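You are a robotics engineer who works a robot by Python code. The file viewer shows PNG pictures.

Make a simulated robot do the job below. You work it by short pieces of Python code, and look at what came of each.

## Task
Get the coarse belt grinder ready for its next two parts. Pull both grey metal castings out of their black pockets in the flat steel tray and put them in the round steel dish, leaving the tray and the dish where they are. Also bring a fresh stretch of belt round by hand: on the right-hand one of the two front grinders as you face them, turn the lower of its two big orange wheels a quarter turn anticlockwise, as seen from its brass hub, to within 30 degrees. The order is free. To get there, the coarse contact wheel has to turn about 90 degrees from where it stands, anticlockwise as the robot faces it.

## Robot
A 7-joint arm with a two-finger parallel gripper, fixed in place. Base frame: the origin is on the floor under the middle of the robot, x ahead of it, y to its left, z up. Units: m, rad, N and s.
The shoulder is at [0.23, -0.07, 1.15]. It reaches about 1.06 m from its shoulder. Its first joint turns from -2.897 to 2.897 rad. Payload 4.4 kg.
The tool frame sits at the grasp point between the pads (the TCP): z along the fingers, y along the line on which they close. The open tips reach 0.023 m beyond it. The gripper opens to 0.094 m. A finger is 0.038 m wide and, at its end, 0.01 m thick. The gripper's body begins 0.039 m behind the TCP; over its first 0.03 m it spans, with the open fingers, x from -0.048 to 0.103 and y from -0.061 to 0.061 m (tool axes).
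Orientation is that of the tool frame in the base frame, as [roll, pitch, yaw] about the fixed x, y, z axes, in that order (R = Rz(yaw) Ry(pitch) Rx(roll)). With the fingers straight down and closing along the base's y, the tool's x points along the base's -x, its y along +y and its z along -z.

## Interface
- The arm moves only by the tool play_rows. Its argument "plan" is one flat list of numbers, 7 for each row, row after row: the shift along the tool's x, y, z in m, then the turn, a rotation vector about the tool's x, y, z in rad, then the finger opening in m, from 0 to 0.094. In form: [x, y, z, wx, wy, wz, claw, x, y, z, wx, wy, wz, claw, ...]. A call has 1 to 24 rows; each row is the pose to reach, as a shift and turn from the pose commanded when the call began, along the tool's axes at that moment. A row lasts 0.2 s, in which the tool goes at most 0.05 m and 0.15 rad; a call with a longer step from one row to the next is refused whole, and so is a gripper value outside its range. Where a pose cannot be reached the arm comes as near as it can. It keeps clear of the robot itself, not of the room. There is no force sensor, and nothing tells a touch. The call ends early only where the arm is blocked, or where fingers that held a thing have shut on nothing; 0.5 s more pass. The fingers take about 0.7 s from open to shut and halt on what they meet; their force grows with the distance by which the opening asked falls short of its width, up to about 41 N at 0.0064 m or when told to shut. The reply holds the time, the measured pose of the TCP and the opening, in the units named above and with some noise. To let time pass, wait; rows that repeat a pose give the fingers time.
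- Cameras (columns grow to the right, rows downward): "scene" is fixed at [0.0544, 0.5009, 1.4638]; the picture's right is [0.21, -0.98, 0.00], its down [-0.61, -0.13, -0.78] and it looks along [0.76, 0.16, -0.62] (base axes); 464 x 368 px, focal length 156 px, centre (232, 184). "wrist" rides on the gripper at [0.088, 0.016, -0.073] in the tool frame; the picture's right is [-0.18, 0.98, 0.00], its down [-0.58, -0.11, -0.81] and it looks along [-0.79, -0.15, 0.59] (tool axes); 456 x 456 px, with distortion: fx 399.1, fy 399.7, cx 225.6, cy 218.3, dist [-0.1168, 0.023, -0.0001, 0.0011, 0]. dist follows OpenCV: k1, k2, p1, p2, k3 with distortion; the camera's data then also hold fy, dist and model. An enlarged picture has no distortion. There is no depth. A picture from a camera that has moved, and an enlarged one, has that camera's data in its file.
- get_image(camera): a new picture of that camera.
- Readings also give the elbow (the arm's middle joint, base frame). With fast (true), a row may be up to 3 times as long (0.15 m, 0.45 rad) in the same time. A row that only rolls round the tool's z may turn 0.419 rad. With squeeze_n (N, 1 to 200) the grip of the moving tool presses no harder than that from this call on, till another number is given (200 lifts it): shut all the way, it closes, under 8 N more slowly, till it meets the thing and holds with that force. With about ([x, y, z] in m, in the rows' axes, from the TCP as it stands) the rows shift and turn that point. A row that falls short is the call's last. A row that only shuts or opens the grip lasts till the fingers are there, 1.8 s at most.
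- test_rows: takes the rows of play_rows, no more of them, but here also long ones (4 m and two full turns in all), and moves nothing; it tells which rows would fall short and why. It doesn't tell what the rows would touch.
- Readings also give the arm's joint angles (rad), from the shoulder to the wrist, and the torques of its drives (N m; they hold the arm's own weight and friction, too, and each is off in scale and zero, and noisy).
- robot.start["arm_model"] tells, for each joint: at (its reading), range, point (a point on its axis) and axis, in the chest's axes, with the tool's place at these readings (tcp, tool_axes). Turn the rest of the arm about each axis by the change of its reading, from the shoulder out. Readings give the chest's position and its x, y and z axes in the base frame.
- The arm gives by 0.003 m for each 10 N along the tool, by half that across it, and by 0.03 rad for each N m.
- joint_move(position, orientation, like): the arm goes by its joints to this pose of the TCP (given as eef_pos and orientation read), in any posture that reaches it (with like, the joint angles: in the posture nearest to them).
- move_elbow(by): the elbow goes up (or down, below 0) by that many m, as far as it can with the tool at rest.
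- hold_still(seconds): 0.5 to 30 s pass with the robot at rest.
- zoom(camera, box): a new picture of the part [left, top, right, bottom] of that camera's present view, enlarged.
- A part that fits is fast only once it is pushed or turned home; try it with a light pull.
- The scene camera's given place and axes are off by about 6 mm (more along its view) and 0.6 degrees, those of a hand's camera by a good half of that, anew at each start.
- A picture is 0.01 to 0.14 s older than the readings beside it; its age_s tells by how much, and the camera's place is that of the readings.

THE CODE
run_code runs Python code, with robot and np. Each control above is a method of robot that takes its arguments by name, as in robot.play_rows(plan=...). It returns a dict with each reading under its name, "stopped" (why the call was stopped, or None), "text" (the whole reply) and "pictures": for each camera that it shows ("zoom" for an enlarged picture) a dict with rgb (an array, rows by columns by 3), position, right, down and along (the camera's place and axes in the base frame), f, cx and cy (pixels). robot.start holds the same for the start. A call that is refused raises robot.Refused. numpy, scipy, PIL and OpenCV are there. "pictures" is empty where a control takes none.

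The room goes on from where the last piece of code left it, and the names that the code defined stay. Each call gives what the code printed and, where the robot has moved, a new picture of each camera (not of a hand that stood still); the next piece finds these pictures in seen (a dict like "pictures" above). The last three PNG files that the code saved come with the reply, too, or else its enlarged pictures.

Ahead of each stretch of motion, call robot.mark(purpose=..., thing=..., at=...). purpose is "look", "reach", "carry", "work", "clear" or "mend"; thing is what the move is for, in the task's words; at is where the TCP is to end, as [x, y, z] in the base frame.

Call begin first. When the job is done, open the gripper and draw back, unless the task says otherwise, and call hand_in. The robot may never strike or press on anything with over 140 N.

Request:
begin()

```text
The code runs in /workdir/runs/start0.
time_s: 0.0
eef_pos: [0.3882, 0.2765, 1.4388]
orientation: [3.141, -0.002, -3.141]
opening: 0.0941
joint angles: [-1.11, -0.166, 0.03, 1.838, 0.005, 1.468, 1.138]
joint torques: [-0.01, -11.45, -1.8, -10.62, 0.0, 0.07, -0.01]
elbow: [0.2099, -0.1003, 1.6151]
chest position: [0.2307, 0.0007, 1.1504]
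chest axes: [[1.0, 0.0, -0.0009], [0.0, 1.0, 0.0], [0.0009, 0.0, 1.0]]
at 0 s; pictures: scene, wrist
```

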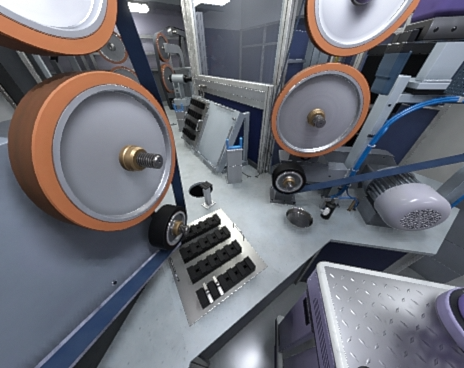

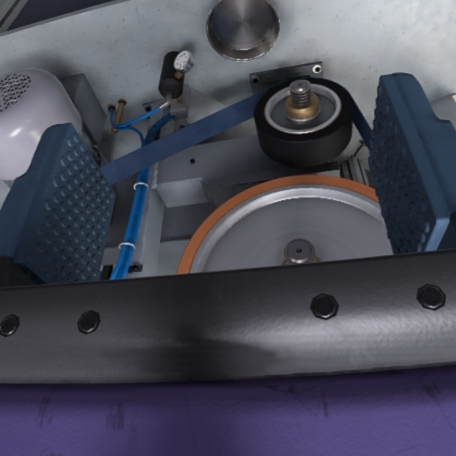

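```python
from PIL import Image
import json
s=robot.start
print({k:v for k,v in s.items() if k not in('pictures','text')})
for k,p in s['pictures'].items():
    print(k,{a:b for a,b in p.items() if a!='rgb'})
def save(p,name,scale=1):
    im=Image.fromarray(np.array(p['rgb']).astype(np.uint8))
    if scale!=1: im=im.resize((im.width*scale,im.height*scale),Image.LANCZOS)
    im.save(name)
Z={}
def zoom(cam,box,name):
    r=robot.zoom(camera=cam,box=box)
    p=r['pictures']['zoom']
    Z[name]=p
    print(name,np.array(p['rgb']).shape,{a:b for a,b in p.items() if a!='rgb'})
    save(p,name+'.png')
    return p
zoom('scene',[0,0,464,368],'all')
zoom('scene',[155,195,285,325],'tray')
zoom('scene',[240,50,430,240],'wheel')
```

```text
{'stopped': None, 'time_s': 0.0, 'eef_pos': [0.3882, 0.2765, 1.4388], 'orientation': [3.141, -0.002, -3.141], 'opening': 0.0941, 'joint angles': [-1.11, -0.166, 0.03, 1.838, 0.005, 1.468, 1.138], 'joint torques': [-0.01, -11.45, -1.8, -10.62, 0.0, 0.07, -0.01], 'elbow': [0.2099, -0.1003, 1.6151], 'chest position': [0.2307, 0.0007, 1.1504], 'chest axes': [[1.0, 0.0, -0.0009], [0.0, 1.0, 0.0], [0.0009, 0.0, 1.0]], 'arm_model': {'at': [-1.1102, -0.16546, 0.02915, 1.83853, 0.00471, 1.46852, 1.13848], 'range': [[-2.86234, 2.86234], [-1.46608, 2.05949], [-2.56563, 2.56563], [0.03491, 2.56563], [-2.86234, 2.86234], [-2.00713, 2.00713], [-3.00197, 3.00197]], 'point': [[-0.0009, -0.07, -0.1595], [-0.001, -0.0701, 0.0005], [-0.0114, -0.0907, 0.1385], [-0.0183, -0.1014, 0.4674], [0.0384, 0.0221, 0.4956], [0.1557, 0.2761, 0.467], [0.1557, 0.2761, 0.397]], 'axis': [[0.0009, 0.0, -1.0], [-0.8958, 0.4444, -0.0008], [-0.0741, -0.1477, 0.9863], [-0.9082, 0.4185, -0.0056], [0.4169, 0.9033, -0.1017], [-0.908, 0.419, -0.0008], [0.0009, 0.0001, -1.0]], 'slides': [False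, False, False, False, False, False, False], 'tcp': [0.1558, 0.2761, 0.29], 'tool_axes': [[-1.0, 0.0, -0.0009], [0.0, 1.0, 0.0001], [0.0009, 0.0001, -1.0]]}}
scene {'position': array([0.0544, 0.5009, 1.4638]), 'right': array([ 0.2085, -0.978 ,  0.    ]), 'down': array([-0.6109, -0.1302, -0.781 ]), 'along': array([ 0.7638,  0.1628, -0.6246]), 'f': 155.5, 'cx': 232.0, 'cy': 184.0, 'age_s': 0.039}
wrist {'position': array([0.3021, 0.2925, 1.5124]), 'right': array([1.853e-01, 9.827e-01, 3.000e-04]), 'down': array([ 0.5821, -0.11  ,  0.8057]), 'along': array([ 0.7917, -0.1491, -0.5923]), 'f': 399.1, 'cx': 225.6, 'cy': 218.3, 'fy': 399.7, 'dist': array([-1.168e-01,  2.300e-02, -1.000e-04,  1.100e-03,  0.000e+00]), 'model': 'radial', 'age_s': 0.039}
all (368, 464, 3) {'position': array([0.0544, 0.5009, 1.4638]), 'right': array([ 0.2085, -0.978 ,  0.    ]), 'down': array([-0.6109, -0.1302, -0.781 ]), 'along': array([ 0.7638,  0.1628, -0.6246]), 'f': 155.5, 'cx': 232.0, 'cy': 184.0, 'age_s': 0.039}
tray (368, 464, 3) {'position': array([0.0544, 0.5009, 1.4638]), 'right': array([ 0.2085, -0.978 ,  0.    ]), 'down': array([-0.6109, -0.1302, -0.781 ]), 'along': array([ 0.7638,  0.1628, -0.6246]), 'f': 440.2, 'cx': 266.0, 'cy': -31.1, 'age_s': 0.039}
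wheel (368, 464, 3) {'position': array([0.0544, 0.5009, 1.4638]), 'right': array([ 0.2085, -0.978 ,  0.    ]), 'down': array([-0.6109, -0.1302, -0.781 ]), 'along': array([ 0.7638,  0.1628, -0.6246]), 'f': 301.2, 'cx': 32.5, 'cy': 259.5, 'age_s': 0.039}
at 0 s; pictures: all.png, tray.png, wheel.png
```

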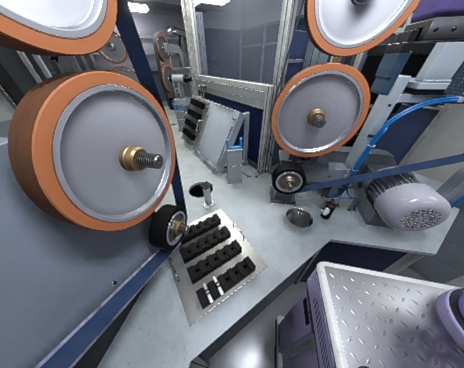

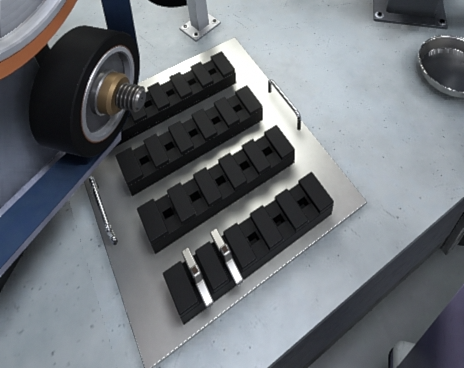

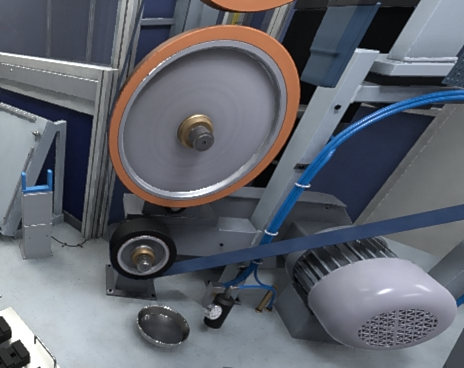

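```python
def zoom(cam,box,name,scale=2):
    r=robot.zoom(camera=cam,box=box)
    p=r['pictures']['zoom']
    Z[name]=p
    print(name,np.array(p['rgb']).shape,{a:b for a,b in p.items() if a in('f','cx','cy')})
    save(p,name+'.png',scale)
    return p
zoom('scene',[192,268,242,308],'cast')
zoom('scene',[262,55,382,165],'wheel')
zoom('wrist',[0,0,456,456],'w0')
```

```text
cast (368, 464, 3) {'f': 1430.5, 'cx': 370.0, 'cy': -772.8}
wheel (368, 464, 3) {'f': 520.2, 'cx': -69.1, 'cy': 431.6}
w0 (456, 456, 3) {'f': 367.6, 'cx': 226.1, 'cy': 217.4}
at 0 s; pictures: cast.png, wheel.png, w0.png
```

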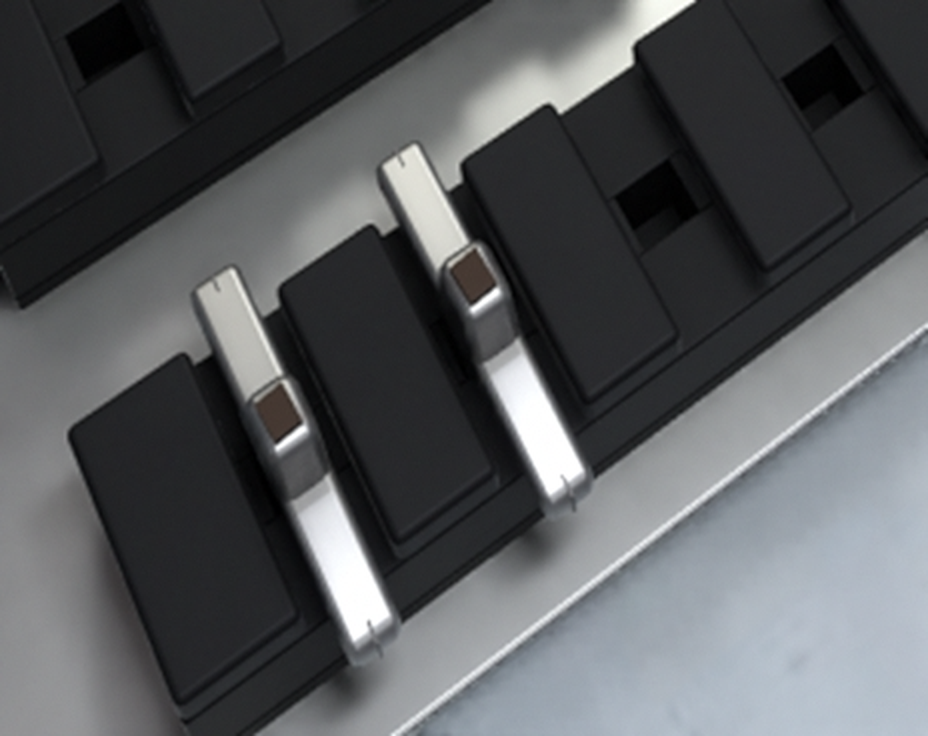

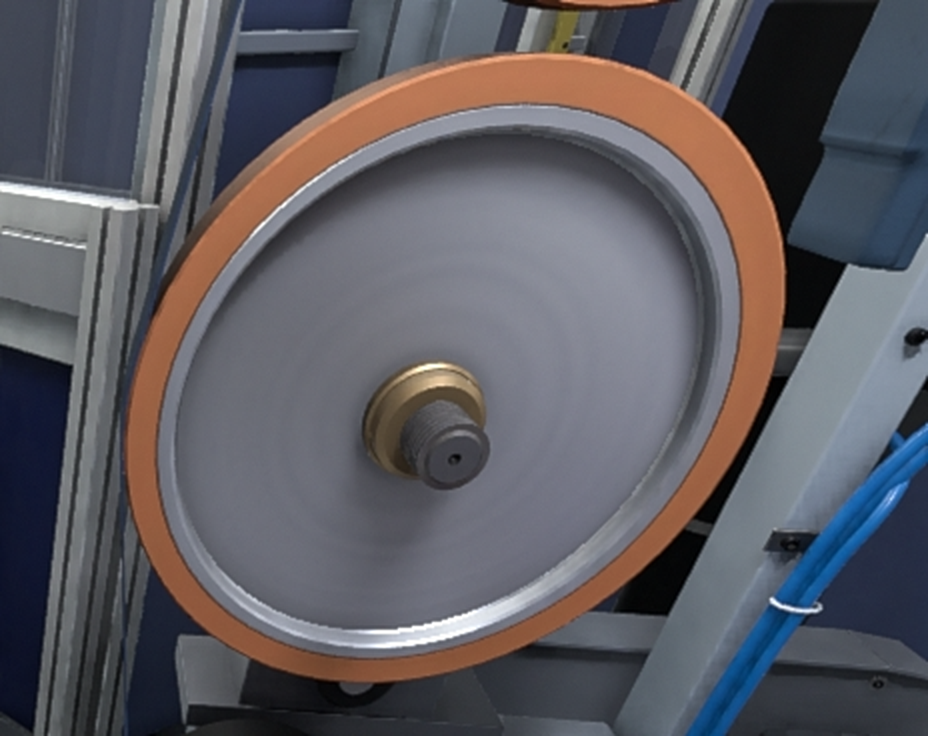

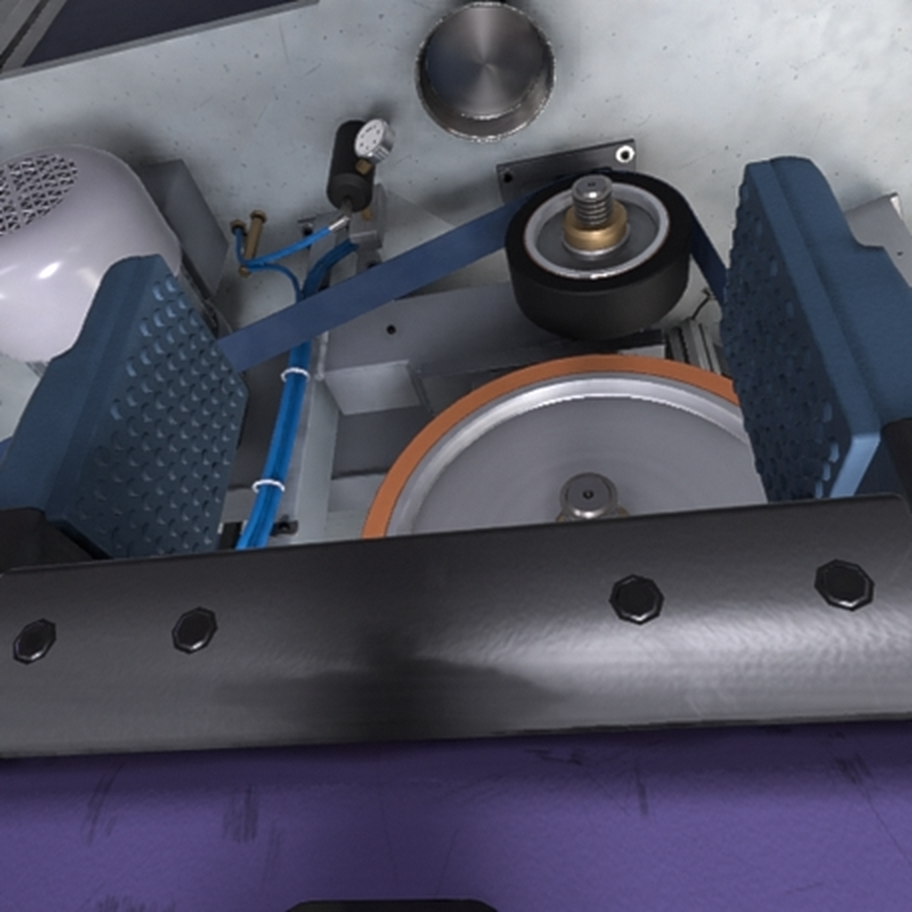

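```python
zoom('scene',[262,155,342,235],'s_dish')
zoom('wrist',[170,0,370,150],'w_dish')
zoom('wrist',[170,140,390,290],'w_wheel')
```

```text
s_dish (368, 464, 3) {'f': 715.3, 'cx': -90.0, 'cy': 133.4}
w_dish (456, 456, 3) {'f': 868.3, 'cx': 125.9, 'cy': 551.9}
w_wheel (456, 456, 3) {'f': 811.6, 'cx': 113.8, 'cy': 234.8}
at 0 s; pictures: s_dish.png, w_dish.png, w_wheel.png
```

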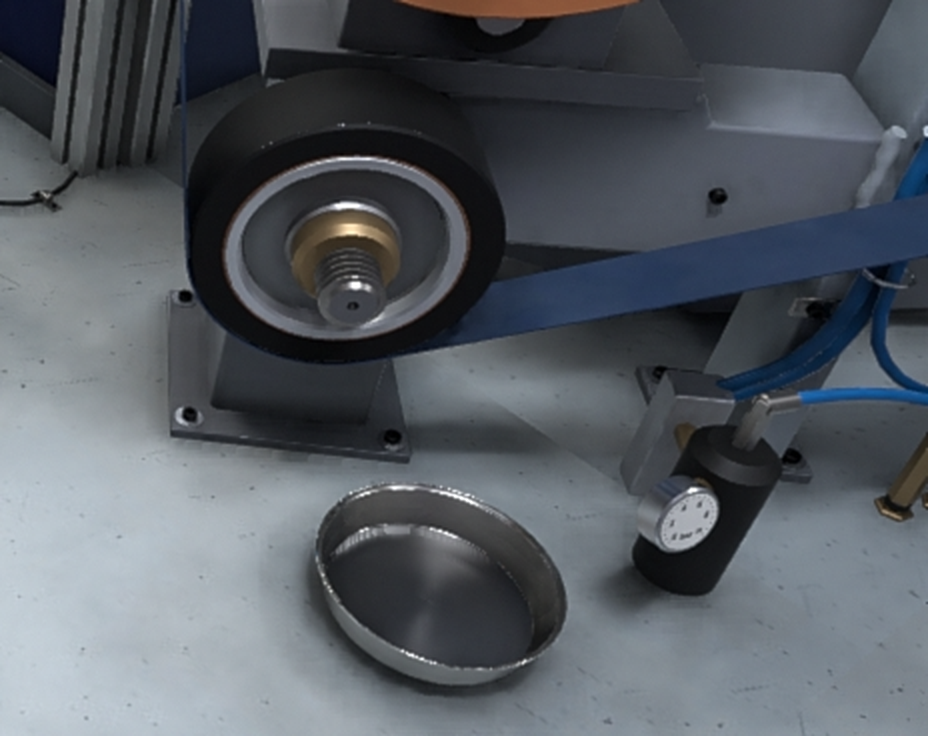

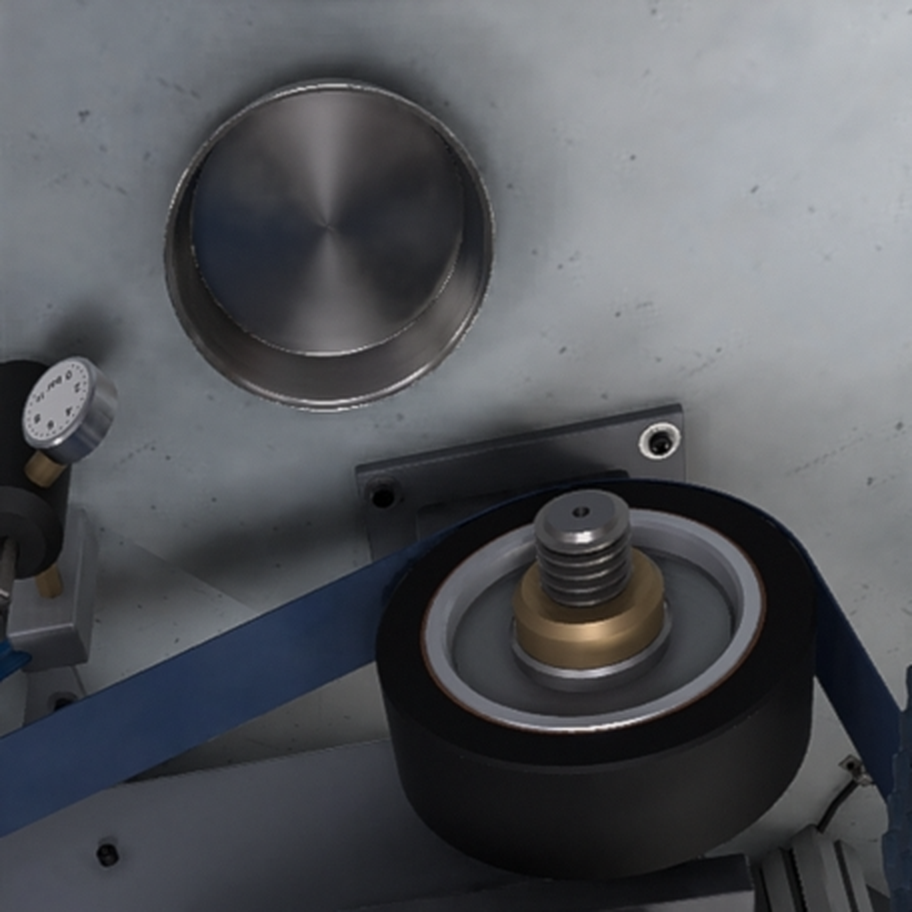

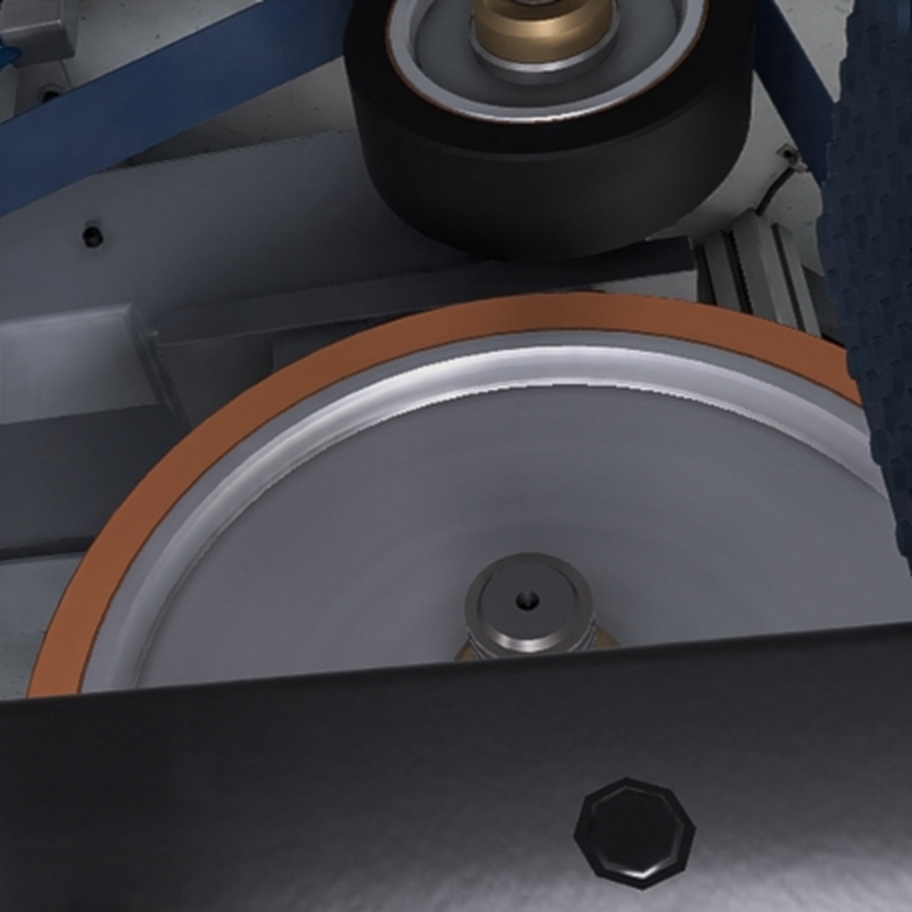

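```python
import cv2
from scipy.spatial.transform import Rotation as Rot
from scipy.optimize import least_squares
np.set_printoptions(precision=4,suppress=True,linewidth=160)
def ray(p,u,v,sc=1):
    if isinstance(p,str): p=Z[p]
    if sc!=1: u=(u+.5)/sc-.5; v=(v+.5)/sc-.5
    if 'dist' in p and p['dist'] is not None:
        K=np.array([[p['f'],0,p['cx']],[0,p['fy'],p['cy']],[0,0,1]])
        x,y=cv2.undistortPoints(np.array([[[u,v]]],float),K,np.array(p['dist']))[0,0]
    else:
        x=(u-p['cx'])/p['f'];y=(v-p['cy'])/p['f']
    d=np.array(p['along'])+x*np.array(p['right'])+y*np.array(p['down'])
    return np.array(p['position']),d/np.linalg.norm(d)
def proj(p,X,sc=1):
    if isinstance(p,str): p=Z[p]
    X=np.atleast_2d(X)-np.array(p['position'])
    c=np.c_[X@p['right'],X@p['down'],X@p['along']]
    if 'dist' in p and p['dist'] is not None:
        K=np.array([[p['f'],0,p['cx']],[0,p['fy'],p['cy']],[0,0,1]])
        uv=cv2.projectPoints(c,np.zeros(3),np.zeros(3),K,np.array(p['dist']))[0][:,0]
    else: uv=c[:,:2]/c[:,2:]*p['f']+[p['cx'],p['cy']]
    return (uv+.5)*sc-.5
def tri(*rays):
    A=np.zeros((3,3));b=np.zeros(3)
    for o,d in rays:
        M=np.eye(3)-np.outer(d,d);A+=M;b+=M@o
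    X=np.linalg.solve(A,b)
    return X,[round(float(np.linalg.norm(np.cross(X-o,d))),4) for o,d in rays]
def onz(r,z):
    o,d=r;return o+d*(z-o[2])/d[2]
pairs={'bighub':(('wheel',454,459),('w_wheel',527,600)),
'smallhub':(('s_dish',352,305),('w_dish',581,512)),
'bolt1':(('s_dish',189,414),('w_dish',660,442)),
'bolt2':(('s_dish',393,437),('w_dish',382,496)),
'corner1':(('s_dish',170,432),('w_dish',683,410)),
'corner2':(('s_dish',410,456),('w_dish',356,472)),
'gauge':(('s_dish',689,518),('w_dish',58,402)),
'screw':(('s_dish',717,197),('w_dish',107,854)),
'dishc':(('s_dish',431,600),('w_dish',327,227)),
'clip':(('s_dish',47,199),('w_dish',857,771)),
}
for k,(a,b) in pairs.items():
    print(k,*tri(ray(*a,2),ray(*b,2)))
```

```text
bighub [0.6905 0.3043 1.2797] [0.0025, 0.0025]
smallhub [0.706  0.3401 0.9546] [0.0003, 0.0003]
bolt1 [0.8236 0.3971 0.7465] [0.0008, 0.0008]
bolt2 [0.8244 0.2594 0.7519] [0.0011, 0.0011]
corner1 [0.8149 0.409  0.7354] [0.0016, 0.0016]
corner2 [0.8108 0.2485 0.7489] [0.0008, 0.0008]
gauge [0.687  0.1365 0.8503] [0.0018, 0.0018]
screw [0.8311 0.128  0.9712] [0.0001, 0.0001]
dishc [0.6848 0.2512 0.7515] [0.003, 0.003]
clip [1.0815 0.5175 0.7321] [0.0015, 0.0015]
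at 0 s; pictures: none, as the robot has not moved
```

```python
def orange(p):
    im=np.array(p['rgb']).astype(float)
    return (im[...,0]-im[...,2])/(im.sum(2)+30)
from PIL import ImageDraw
cont={}
for n in('wheel','w_wheel'):
    o=orange(Z[n]); o=cv2.resize(o,None,fx=2,fy=2,interpolation=cv2.INTER_CUBIC)
    m=(o>0.13).astype(np.uint8)
    cs,h=cv2.findContours(m,cv2.RETR_LIST,cv2.CHAIN_APPROX_NONE)
    cs=sorted(cs,key=len,reverse=True)[:3]
    cont[n]=[c[:,0] for c in cs]
    print(n,[(len(c),c[:,0].min(0),c[:,0].max(0)) for c in cs])
    im=cv2.resize(np.array(Z[n]['rgb']).astype(np.uint8),None,fx=2,fy=2)
    cv2.drawContours(im,cs,-1,(0,255,0),1)
    Image.fromarray(im).save('c_'+n+'.png')
```

```text
wheel [(2207, array([125,   0], dtype=int32), array([789, 685], dtype=int32)), (1611, array([156, 102], dtype=int32), array([741, 659], dtype=int32)), (252, array([394, 386], dtype=int32), array([480, 418], dtype=int32))]
w_wheel [(1911, array([ 27, 290], dtype=int32), array([860, 698], dtype=int32)), (376, array([479,   0], dtype=int32), array([608,  59], dtype=int32)), (174, array([502,   9], dtype=int32), array([579,  37], dtype=int32))]
at 0 s; pictures: c_wheel.png, c_w_wheel.png
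```

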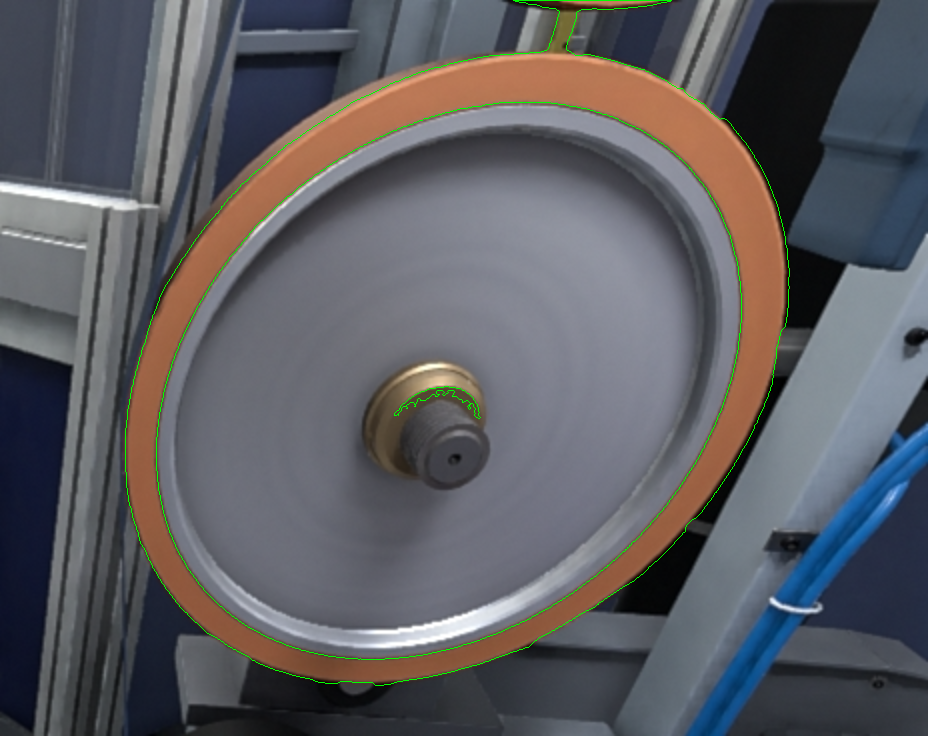

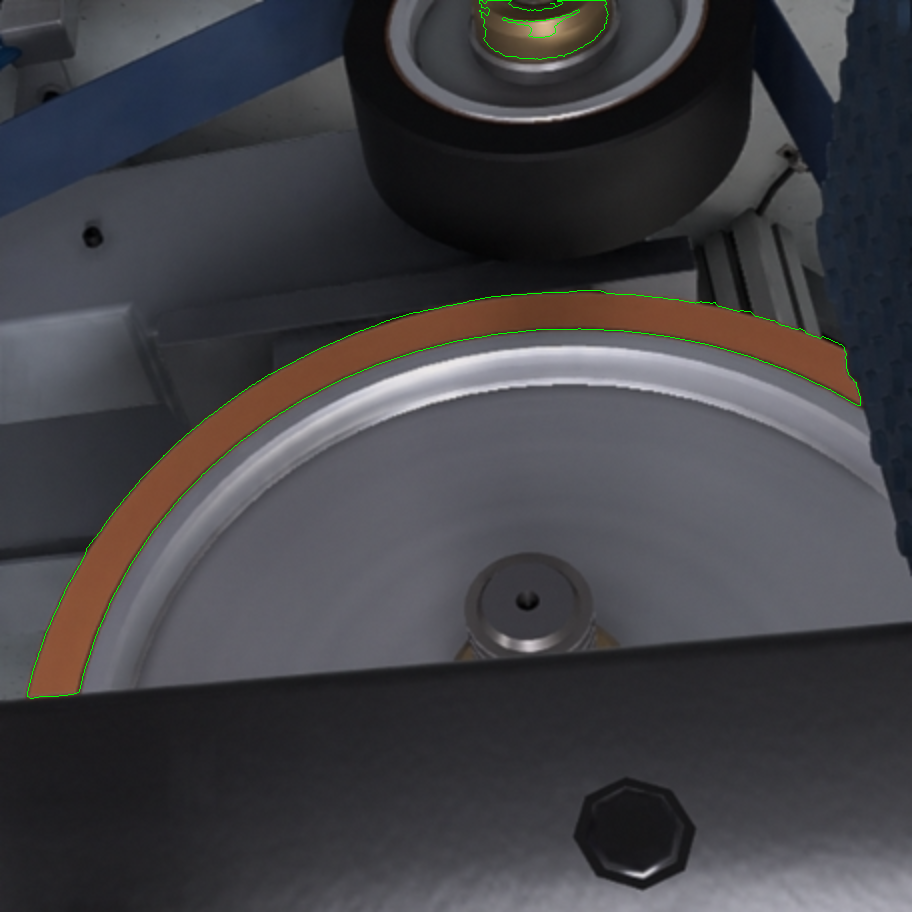

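```python
si=cont['wheel'][1][::10]
so=cont['wheel'][0]; so=so[(so[:,1]>350)][::10]
w=cont['w_wheel'][0]; w=w[(w[:,0]<830)&(w[:,1]<685)]
# split inner / outer
wi=[];wo=[]
for x in range(90,830,10):
    q=w[w[:,0]==x]
    wi.append([x,q[:,1].max()]);wo.append([x,q[:,1].min()])
RI=[ray('wheel',*q,2) for q in si]+[ray('w_wheel',*q,2) for q in wi]
RO=[ray('wheel',*q,2) for q in so]+[ray('w_wheel',*q,2) for q in wo]
def rad(R,c,n):
    O=np.array([r[0] for r in R]);D=np.array([r[1] for r in R])
    t=((c-O)@n)/(D@n); P=O+D*t[:,None]
    return np.linalg.norm(P-c,axis=1)
def f(x):
    n=np.array([1,x[3],x[4]]);n/=np.linalg.norm(n)
    return np.r_[rad(RI,x[:3],n)-x[5],rad(RO,x[:3],n)-x[6]]
r=least_squares(f,[.77,.3,1.28,0,0,.17,.2]);print(r.x,np.std(r.fun))
def f2(x): return f(np.r_[x[:3],0,0,x[3:]])
r=least_squares(f2,[.77,.3,1.28,.17,.2]);print(r.x,np.std(r.fun))
# tray
for z in(0.74,0.75):
    print([onz(ray('tray',*q),z) for q in[(234,38),(366,203),(146,367)]])
for z in(0.78,0.80):
    print([onz(ray('cast',*q,2),z) for q in[(216,278),(371,632),(278,408),(400,152),(565,488),(472,274)]])
zoom('scene',[0,50,220,270],'left')
zoom('scene',[260,180,464,368],'base')
zoom('scene',[298,100,338,135],'hub')
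```

```text
[ 0.7532  0.3105  1.283   0.0014 -0.0148  0.1527  0.1709] 0.001070915443072229
[0.7506 0.3111 1.2831 0.1524 0.1706] 0.0011130112834801457
[array([0.6867, 0.7077, 0.74  ]), array([0.3929, 0.4114, 0.74  ]), array([0.1384, 0.6704, 0.74  ])]
[array([0.678 , 0.7048, 0.75  ]), array([0.3882, 0.4126, 0.75  ]), array([0.1373, 0.6681, 0.75  ])]
[array([0.2593, 0.6588, 0.78  ]), array([0.207 , 0.6075, 0.78  ]), array([0.2393, 0.6379, 0.78  ]), array([0.2911, 0.6278, 0.78  ]), array([0.2381, 0.5764, 0.78  ]), array([0.2714, 0.6057, 0.78  ])]
[array([0.2533, 0.6542, 0.8   ]), array([0.2025, 0.6044, 0.8   ]), array([0.2339, 0.6339, 0.8   ]), array([0.2842, 0.6241, 0.8   ]), array([0.2327, 0.5742, 0.8   ]), array([0.2651, 0.6026, 0.8   ])]
left (368, 464, 3) {'f': 260.1, 'cx': 388.1, 'cy': 224.1}
base (368, 464, 3) {'f': 304.4, 'cx': 9.9, 'cy': 7.8}
hub (368, 464, 3) {'f': 1634.9, 'cx': -672.2, 'cy': 883.2}
at 0 s; pictures: left.png, base.png, hub.png
```

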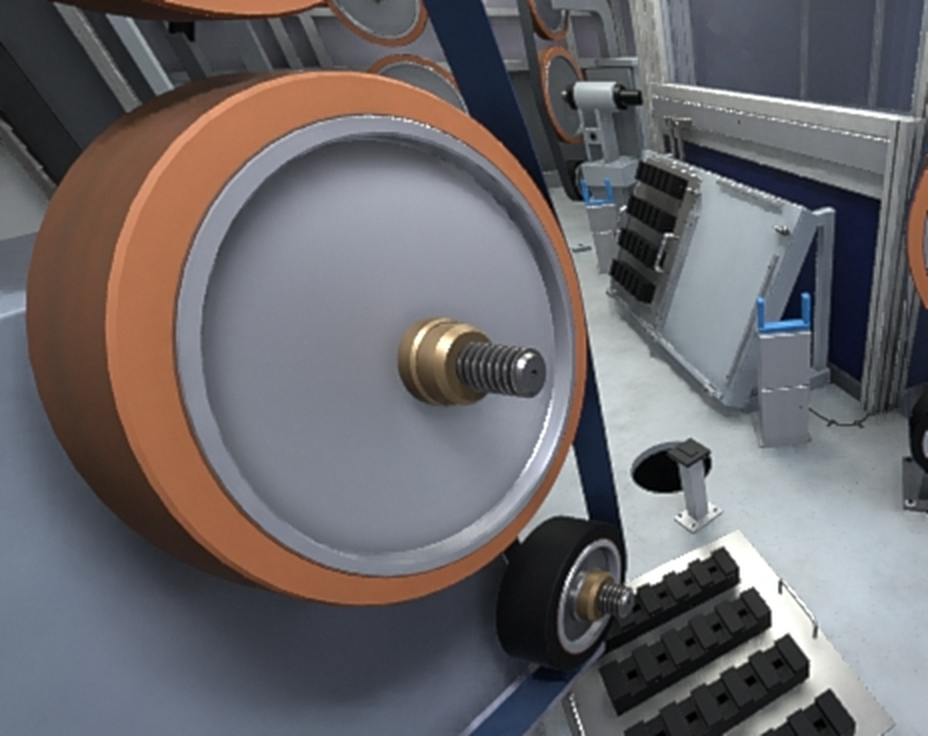

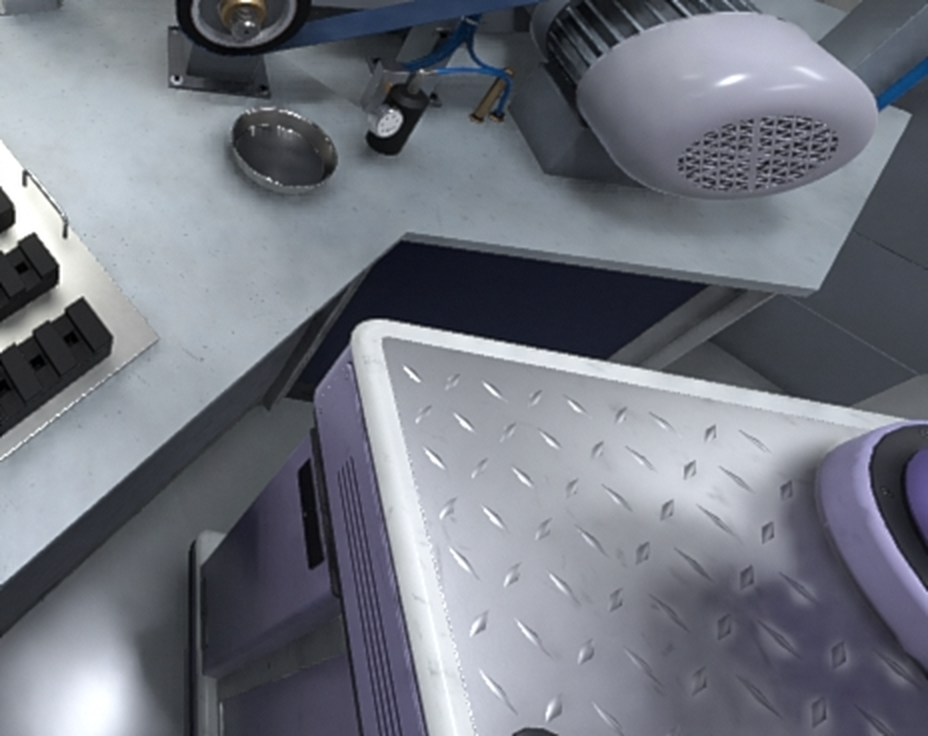

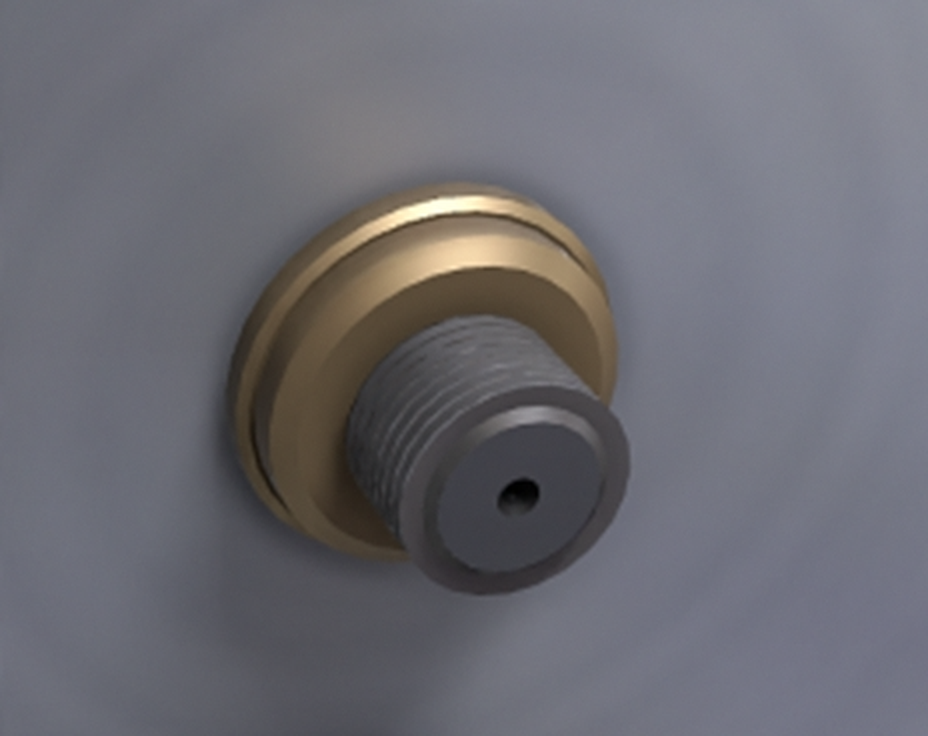

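```python
import time
def zavg(cam,box,n=4):
    ps=[robot.zoom(camera=cam,box=box)['pictures']['zoom'] for i in range(n)]
    p=dict(ps[0]);p['rgb']=np.mean([np.array(q['rgb'],float) for q in ps],0);return p
WC=np.array([0.7506,0.3111,1.2831])
def wheel_tiles(n=4):
    T=[]
    for cx,cy in[(295,85),(345,85),(295,135),(345,135),(320,110)]:
        T.append(zavg('scene',[cx-36,cy-29,cx+36,cy+29],n))
    return T
def rectify(T,x=WC[0],res=0.0004,half=0.18):
    g=np.arange(-half,half,res);Y,Zz=np.meshgrid(WC[1]-g,WC[2]-g)
    P=np.c_[np.full(Y.size,x),Y.ravel(),Zz.ravel()]
    acc=np.zeros(Y.shape+(3,));ws=np.zeros(Y.shape)
    for p in T:
        uv=proj(p,P).astype(np.float32).reshape(Y.shape+(2,))
        h,w=p['rgb'].shape[:2]
        wt=np.clip(np.minimum(np.minimum(uv[...,0],w-1-uv[...,0]),np.minimum(uv[...,1],h-1-uv[...,1]))-2,0,60)
        acc+=cv2.remap(p['rgb'].astype(np.float32),uv[...,0],uv[...,1],cv2.INTER_CUBIC)*wt[...,None];ws+=wt
    return acc/np.maximum(ws,1e-6)[...,None]
t=time.time();T0=wheel_tiles(5);print(time.time()-t)
R0=rectify(T0)
Image.fromarray(R0.clip(0,255).astype(np.uint8)).save('r0.png')
def hp(R,a=1.2,b=10,k=25):
    g=R.mean(2).astype(np.float32)
    return (128+k*(cv2.GaussianBlur(g,(0,0),a)-cv2.GaussianBlur(g,(0,0),b))).clip(0,255).astype(np.uint8)
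Image.fromarray(hp(R0)).save('r0hp.png')
```

```text
9.619524955749512
at 0 s; pictures: r0.png, r0hp.png
```

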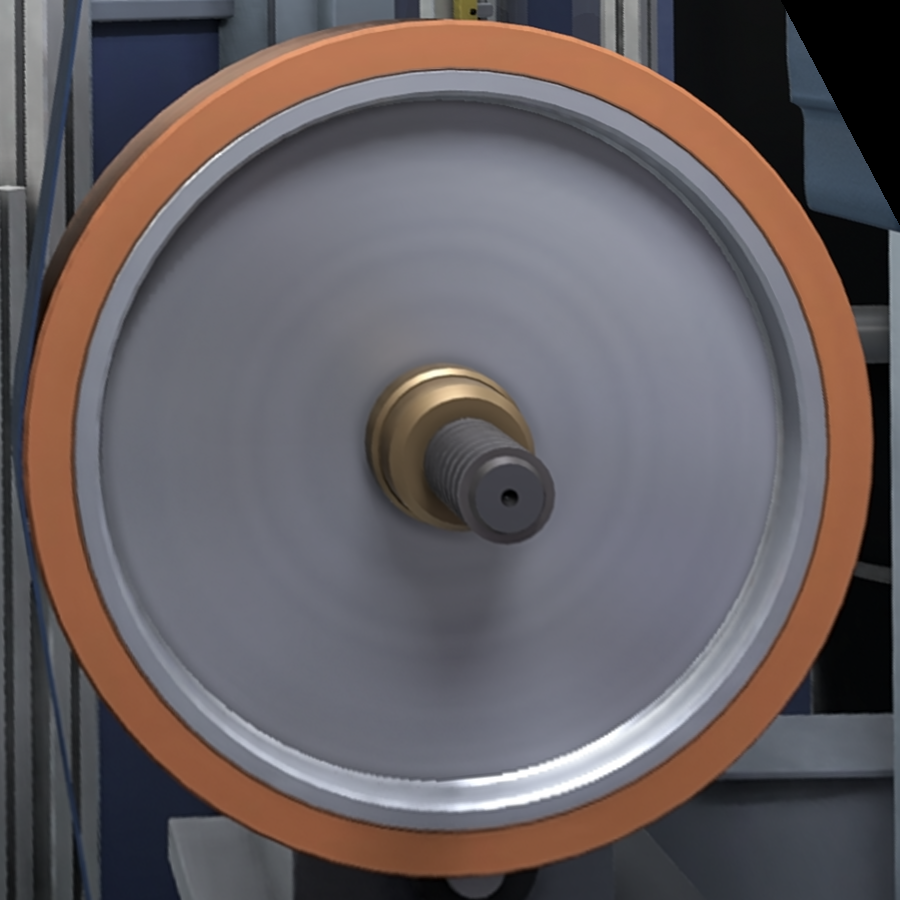

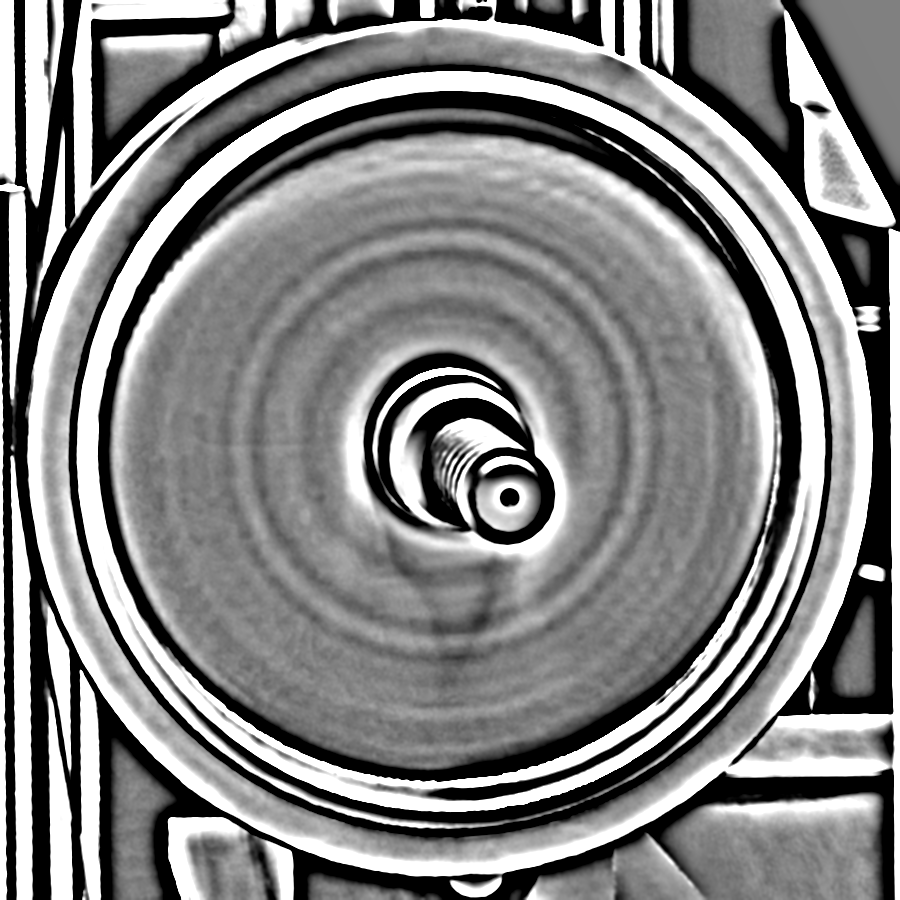

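```python
pts=[(177,330),(190,245),(230,175),(290,130),(370,114),(450,130),(520,185),(560,255),(573,340),(560,430),(525,500),(465,555),(385,577),(310,560),(240,500),(195,420)]
RL=[ray('left',*q,2) for q in pts]
def f(x):
    n=np.array([np.cos(x[3]),np.sin(x[3]),0]);return rad(RL,x[:3],n)-0.1525
for a0 in(0.8,1.6):
    r=least_squares(f,[.3,.9,1.28,a0]);print(r.x,np.std(r.fun))
print('left shaft end',[onz(ray('left',534,372,2),z) for z in(1.283,1.25,1.2)])
print('left small shaft end',[onz(ray('left',626,600,2),z) for z in(0.955,0.9)])
print('hose clamp',tri(ray('wheel',796,607,2),ray('w0',268,487,2)))
print('dish rim')
Rd=[ray('s_dish',*q,2) for q in[(316,548),(340,502),(400,484),(470,495),(530,533),(567,600),(545,650),(480,671),(400,653),(340,604)]]+[ray('w_dish',*q,2) for q in[(165,250),(212,132),(330,82),(445,128),(495,240),(447,360),(325,411),(210,364)]]
r=least_squares(lambda x:rad(Rd,x[:3],np.array([0,0,1.]))-x[3],[.68,.25,.78,.07]);print(r.x,np.std(r.fun))
print('table corner',onz(ray('base',408,234,2),.745),onz(ray('base',0,585,2),.745),onz(ray('base',820,288,2),.745))
print('deck corner',[onz(ray('base',360,322,2),z) for z in(0.85,.9,.95,.99)],[onz(ray('base',450,735,2),z) for z in(0.85,.9,.95,.99)])
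zoom('scene',[364,0,464,110],'grip')
```

```text
[0.3325 0.7992 1.2787 1.5566] 0.0020709977165315756
[0.3325 0.7992 1.2787 1.5566] 0.002070997716565461
left shaft end [array([0.3229, 0.7274, 1.283 ]), array([0.3719, 0.7688, 1.25  ]), array([0.4462, 0.8314, 1.2   ])]
left small shaft end [array([0.3684, 0.7448, 0.955 ]), array([0.4024, 0.7711, 0.9   ])]
hose clamp (array([0.8077, 0.0334, 1.1682]), [0.0005, 0.0005])
dish rim
[0.688  0.2512 0.774  0.072 ] 0.0019536459005849243
table corner [0.5934 0.0981 0.745 ] [0.1531 0.54   0.745 ] [ 0.6192 -0.3705  0.745 ]
deck corner [array([0.4003, 0.2303, 0.85  ]), array([0.3722, 0.2524, 0.9   ]), array([0.344 , 0.2744, 0.95  ]), array([0.3214, 0.292 , 0.99  ])] [array([0.1296, 0.2306, 0.85  ]), array([0.1235, 0.2526, 0.9   ]), array([0.1174, 0.2746, 0.95  ]), array([0.1125, 0.2922, 0.99  ])]
grip (368, 464, 3) {'f': 520.2, 'cx': -312.1, 'cy': 615.6}
at 0 s; pictures: grip.png
```

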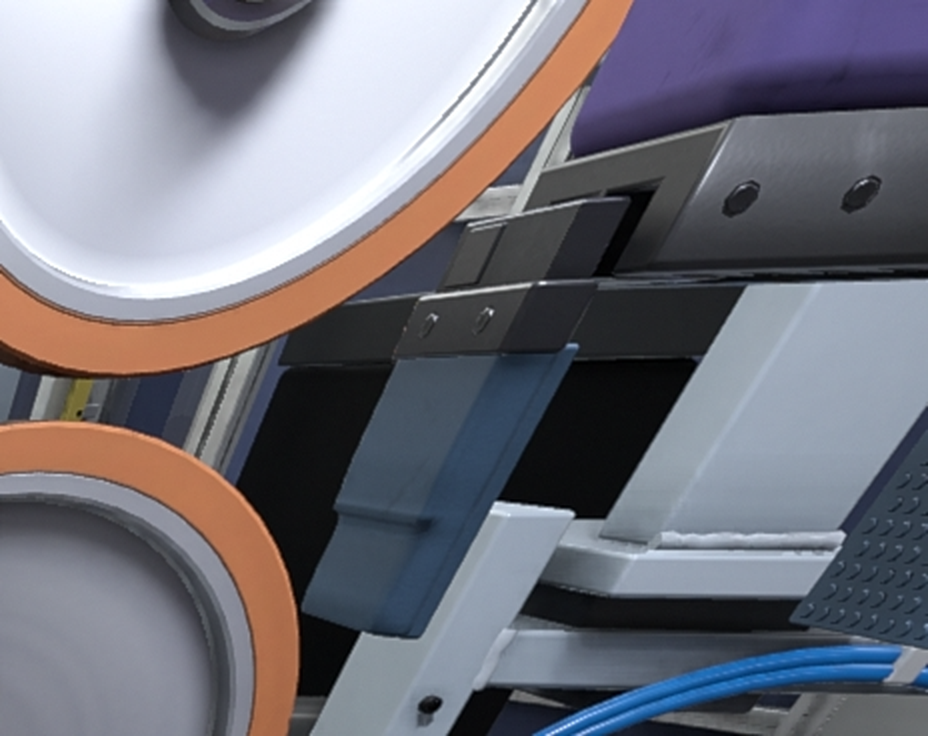

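```python
from scipy.spatial.transform import Slerp
from scipy.interpolate import CubicSpline, PchipInterpolator
def Rm(r): return Rot.from_euler('xyz',r['orientation'])
CMD={'p':np.array(s['eef_pos']),'R':Rot.from_euler('xyz',[np.pi,-0.001,np.pi]),'o':0.094}
def tool(az,tilt):
    # fingers down, leaning forward by tilt toward azimuth az (deg); camera on the near side
    return Rot.from_euler('z',az,degrees=True)*Rot.from_euler('y',-tilt,degrees=True)*Rot.from_matrix(np.diag([-1.,1,-1]))
def rows(poses):
    out=[]
    for p,R,o in poses:
        out+=list(CMD['R'].inv().apply(np.array(p)-CMD['p']))+list((CMD['R'].inv()*R).as_rotvec())+[float(o)]
    return [float(v) for v in out]
def steps(poses):
    P=[(CMD['p'],CMD['R'],0)]+list(poses)
    return max(np.linalg.norm(np.array(b[0])-a[0]) for a,b in zip(P,P[1:])),max((a[1].inv()*b[1]).magnitude() for a,b in zip(P,P[1:]))
def show(r):
    print({k:r.get(k) for k in('stopped','time_s','eef_pos','orientation','opening','joint angles','joint torques','elbow')})
LOG=[]
def play(poses,**kw):
    r=robot.play_rows(plan=rows(poses),**kw);LOG.append(r)
    if r['stopped'] is None:
        CMD.update(p=np.array(poses[-1][0],float),R=poses[-1][1],o=poses[-1][2])
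    else:
        print(r['text']);CMD.update(p=np.array(r['eef_pos']),R=Rm(r),o=poses[-1][2])
    show(r);print('err',np.array(r['eef_pos'])-poses[-1][0],(Rm(r)*poses[-1][1].inv()).as_rotvec())
    return r
def ease(n,a=0.25):
    t=np.linspace(0,1,2001);v=np.clip(np.minimum(t,1-t)/a,0,1);v=np.sin(v*np.pi/2);c=np.cumsum(v);c/=c[-1]
    return np.interp(np.arange(1,n+1)/n,t,c)
def bez(C,t):
    C=[np.array(c,float) for c in C]
    while len(C)>1: C=[a*(1-t)+b*t for a,b in zip(C,C[1:])]
    return C[0]
def path(ctrl,R1,o1,n,rw=(0,1),ow=(0,1),p0=None,R0=None,o0=None,a=0.25):
    p0=CMD['p'] if p0 is None else p0;R0=CMD['R'] if R0 is None else R0;o0=CMD['o'] if o0 is None else o0
    C=[p0]+list(ctrl);tt=np.linspace(0,1,300);P=np.array([bez(C,t) for t in tt])
    L=np.r_[0,np.cumsum(np.linalg.norm(np.diff(P,axis=0),axis=1))];L=L/L[-1] if L[-1]>1e-9 else tt
    sl=Slerp([0,1],Rot.concatenate([R0,R1]));out=[]
    for u in ease(n,a):
        w=lambda ab:float(np.clip((u-ab[0])/(ab[1]-ab[0]),0,1))
        out.append((bez(C,np.interp(u,L,tt)),sl(w(rw)),o0+(o1-o0)*w(ow)))
    return out
Rg=tool(44.5,18)
pre=np.array([0.237,0.575,0.92])
P1=path([[0.27,0.50,1.15],pre],Rg,0.05,18,rw=(0,.9),ow=(.3,1))
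print(steps(P1));print(robot.test_rows(plan=rows(P1))['text'])
print(robot.test_rows(plan=rows([P1[-1],([0.262,0.6,0.81],Rg,.03),([0.262,0.6,0.9],Rg,.03),([0.48,0.45,0.92],tool(22,18),.03),([0.66,0.25,0.86],tool(0,18),.03),([0.68,0.25,0.78],tool(0,18),.03)]))['text'])
```

```text
(np.float64(0.04214834164855801), 0.062999482702928)
every row is in reach
every row is in reach
at 0 s; pictures: scene, wrist
```

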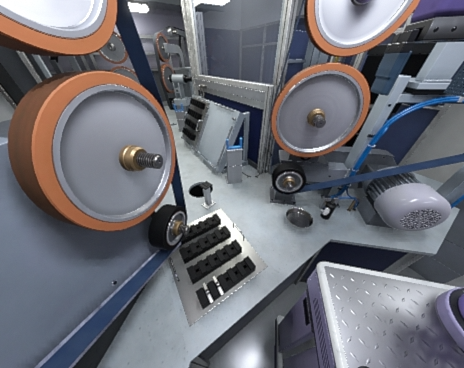

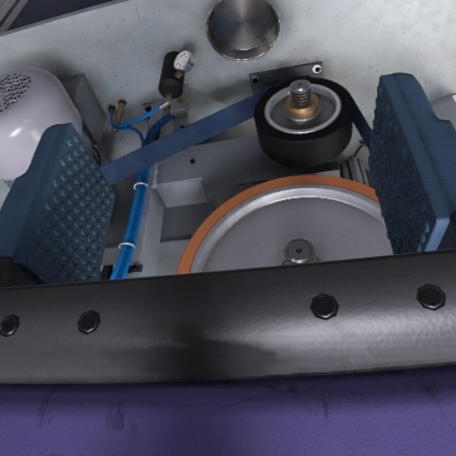

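```python
w0=s['pictures']['wrist'];R0_=Rm(s)
WT={k:R0_.inv().apply(w0[k]) for k in('right','down','along')};WT['position']=R0_.inv().apply(w0['position']-np.array(s['eef_pos']))
def wcam(p,R):
    c={k:v for k,v in w0.items() if k!='rgb'}
    for k in('right','down','along'): c[k]=R.apply(WT[k])
    c['position']=np.array(p)+R.apply(WT['position']);return c
X=np.array([[0.2842,0.6241,0.8],[0.2327,0.5742,0.8],[0.26,0.6,0.82],[0.2533,0.6542,0.8],[0.2025,0.6044,0.8]])
for q in([0.237,0.575,0.92],[0.22,0.558,0.90],[0.21,0.548,0.89]):
    print(q,proj(wcam(q,Rg),X).round().tolist())
Z['s_row']=zavg('scene',[188,250,268,314],3);save(Z['s_row'],'s_row.png',2)
```

```text
[0.237, 0.575, 0.92] [[239.0, 36.0], [214.0, -89.0], [230.0, 17.0], [317.0, 22.0], [321.0, -111.0]]
[0.22, 0.558, 0.9] [[248.0, 91.0], [227.0, -7.0], [241.0, 84.0], [322.0, 80.0], [328.0, -25.0]]
[0.21, 0.548, 0.89] [[252.0, 119.0], [234.0, 34.0], [247.0, 117.0], [323.0, 108.0], [331.0, 18.0]]
at 0 s; pictures: s_row.png
```

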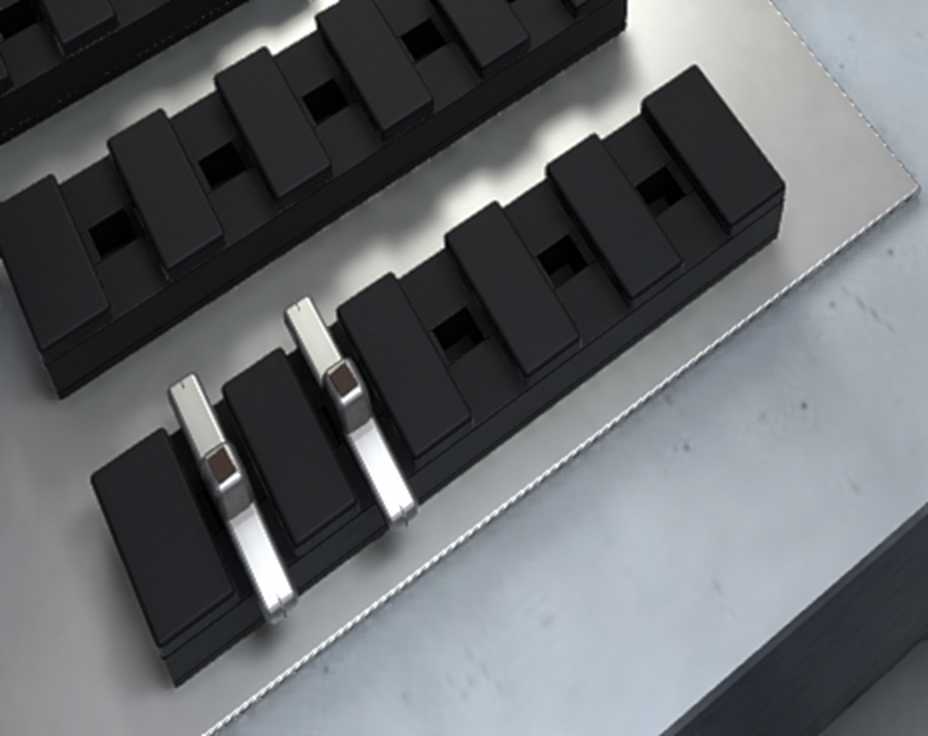

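```python
pre=np.array([0.218,0.556,0.90])
P1=path([[0.22,0.49,1.12],pre],Rg,0.045,19,rw=(0,.9),ow=(.3,1))
print(steps(P1))
robot.mark(purpose='reach',thing='first grey metal casting',at=[0.26,0.60,0.82])
r=play(P1)
```

```text
(np.float64(0.04092394886232438), 0.05968372045540546)
{'stopped': None, 'time_s': 5.4, 'eef_pos': [0.2196, 0.5547, 0.9014], 'orientation': [-3.139, 0.314, -2.365], 'opening': 0.0451, 'joint angles': [-1.52, 0.855, 0.182, 1.862, -1.073, 0.426, 1.838], 'joint torques': [0.53, -40.49, 0.93, -5.43, -0.03, 0.19, -0.03], 'elbow': [0.2405, 0.3101, 1.427]}
err [ 0.0016 -0.0013  0.0014] [-0.0019 -0.0016 -0.0009]
at 5 s; pictures: scene, wrist
```

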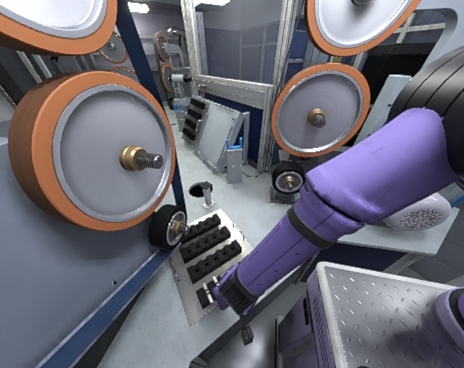

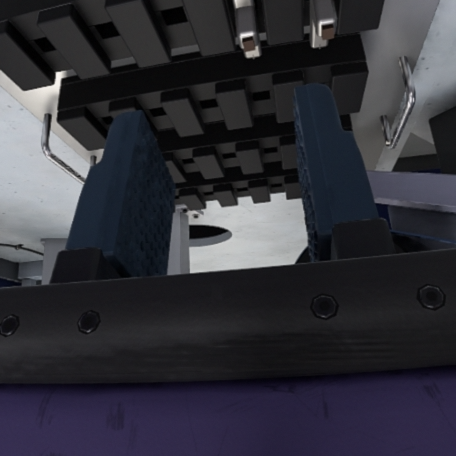

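```python
zoom('wrist',[210,0,370,100],'w_cast')
zoom('wrist',[0,0,456,250],'w_tray')
zoom('scene',[185,255,285,350],'s_grip')
```

```text
w_cast (456, 456, 3) {'f': 1083.6, 'cx': 44.1, 'cy': 701.2}
w_tray (456, 456, 3) {'f': 370.2, 'cx': 226.1, 'cy': 241.0}
s_grip (368, 464, 3) {'f': 602.3, 'cx': 220.4, 'cy': -275.0}
at 5 s; pictures: w_cast.png, w_tray.png, s_grip.png
```

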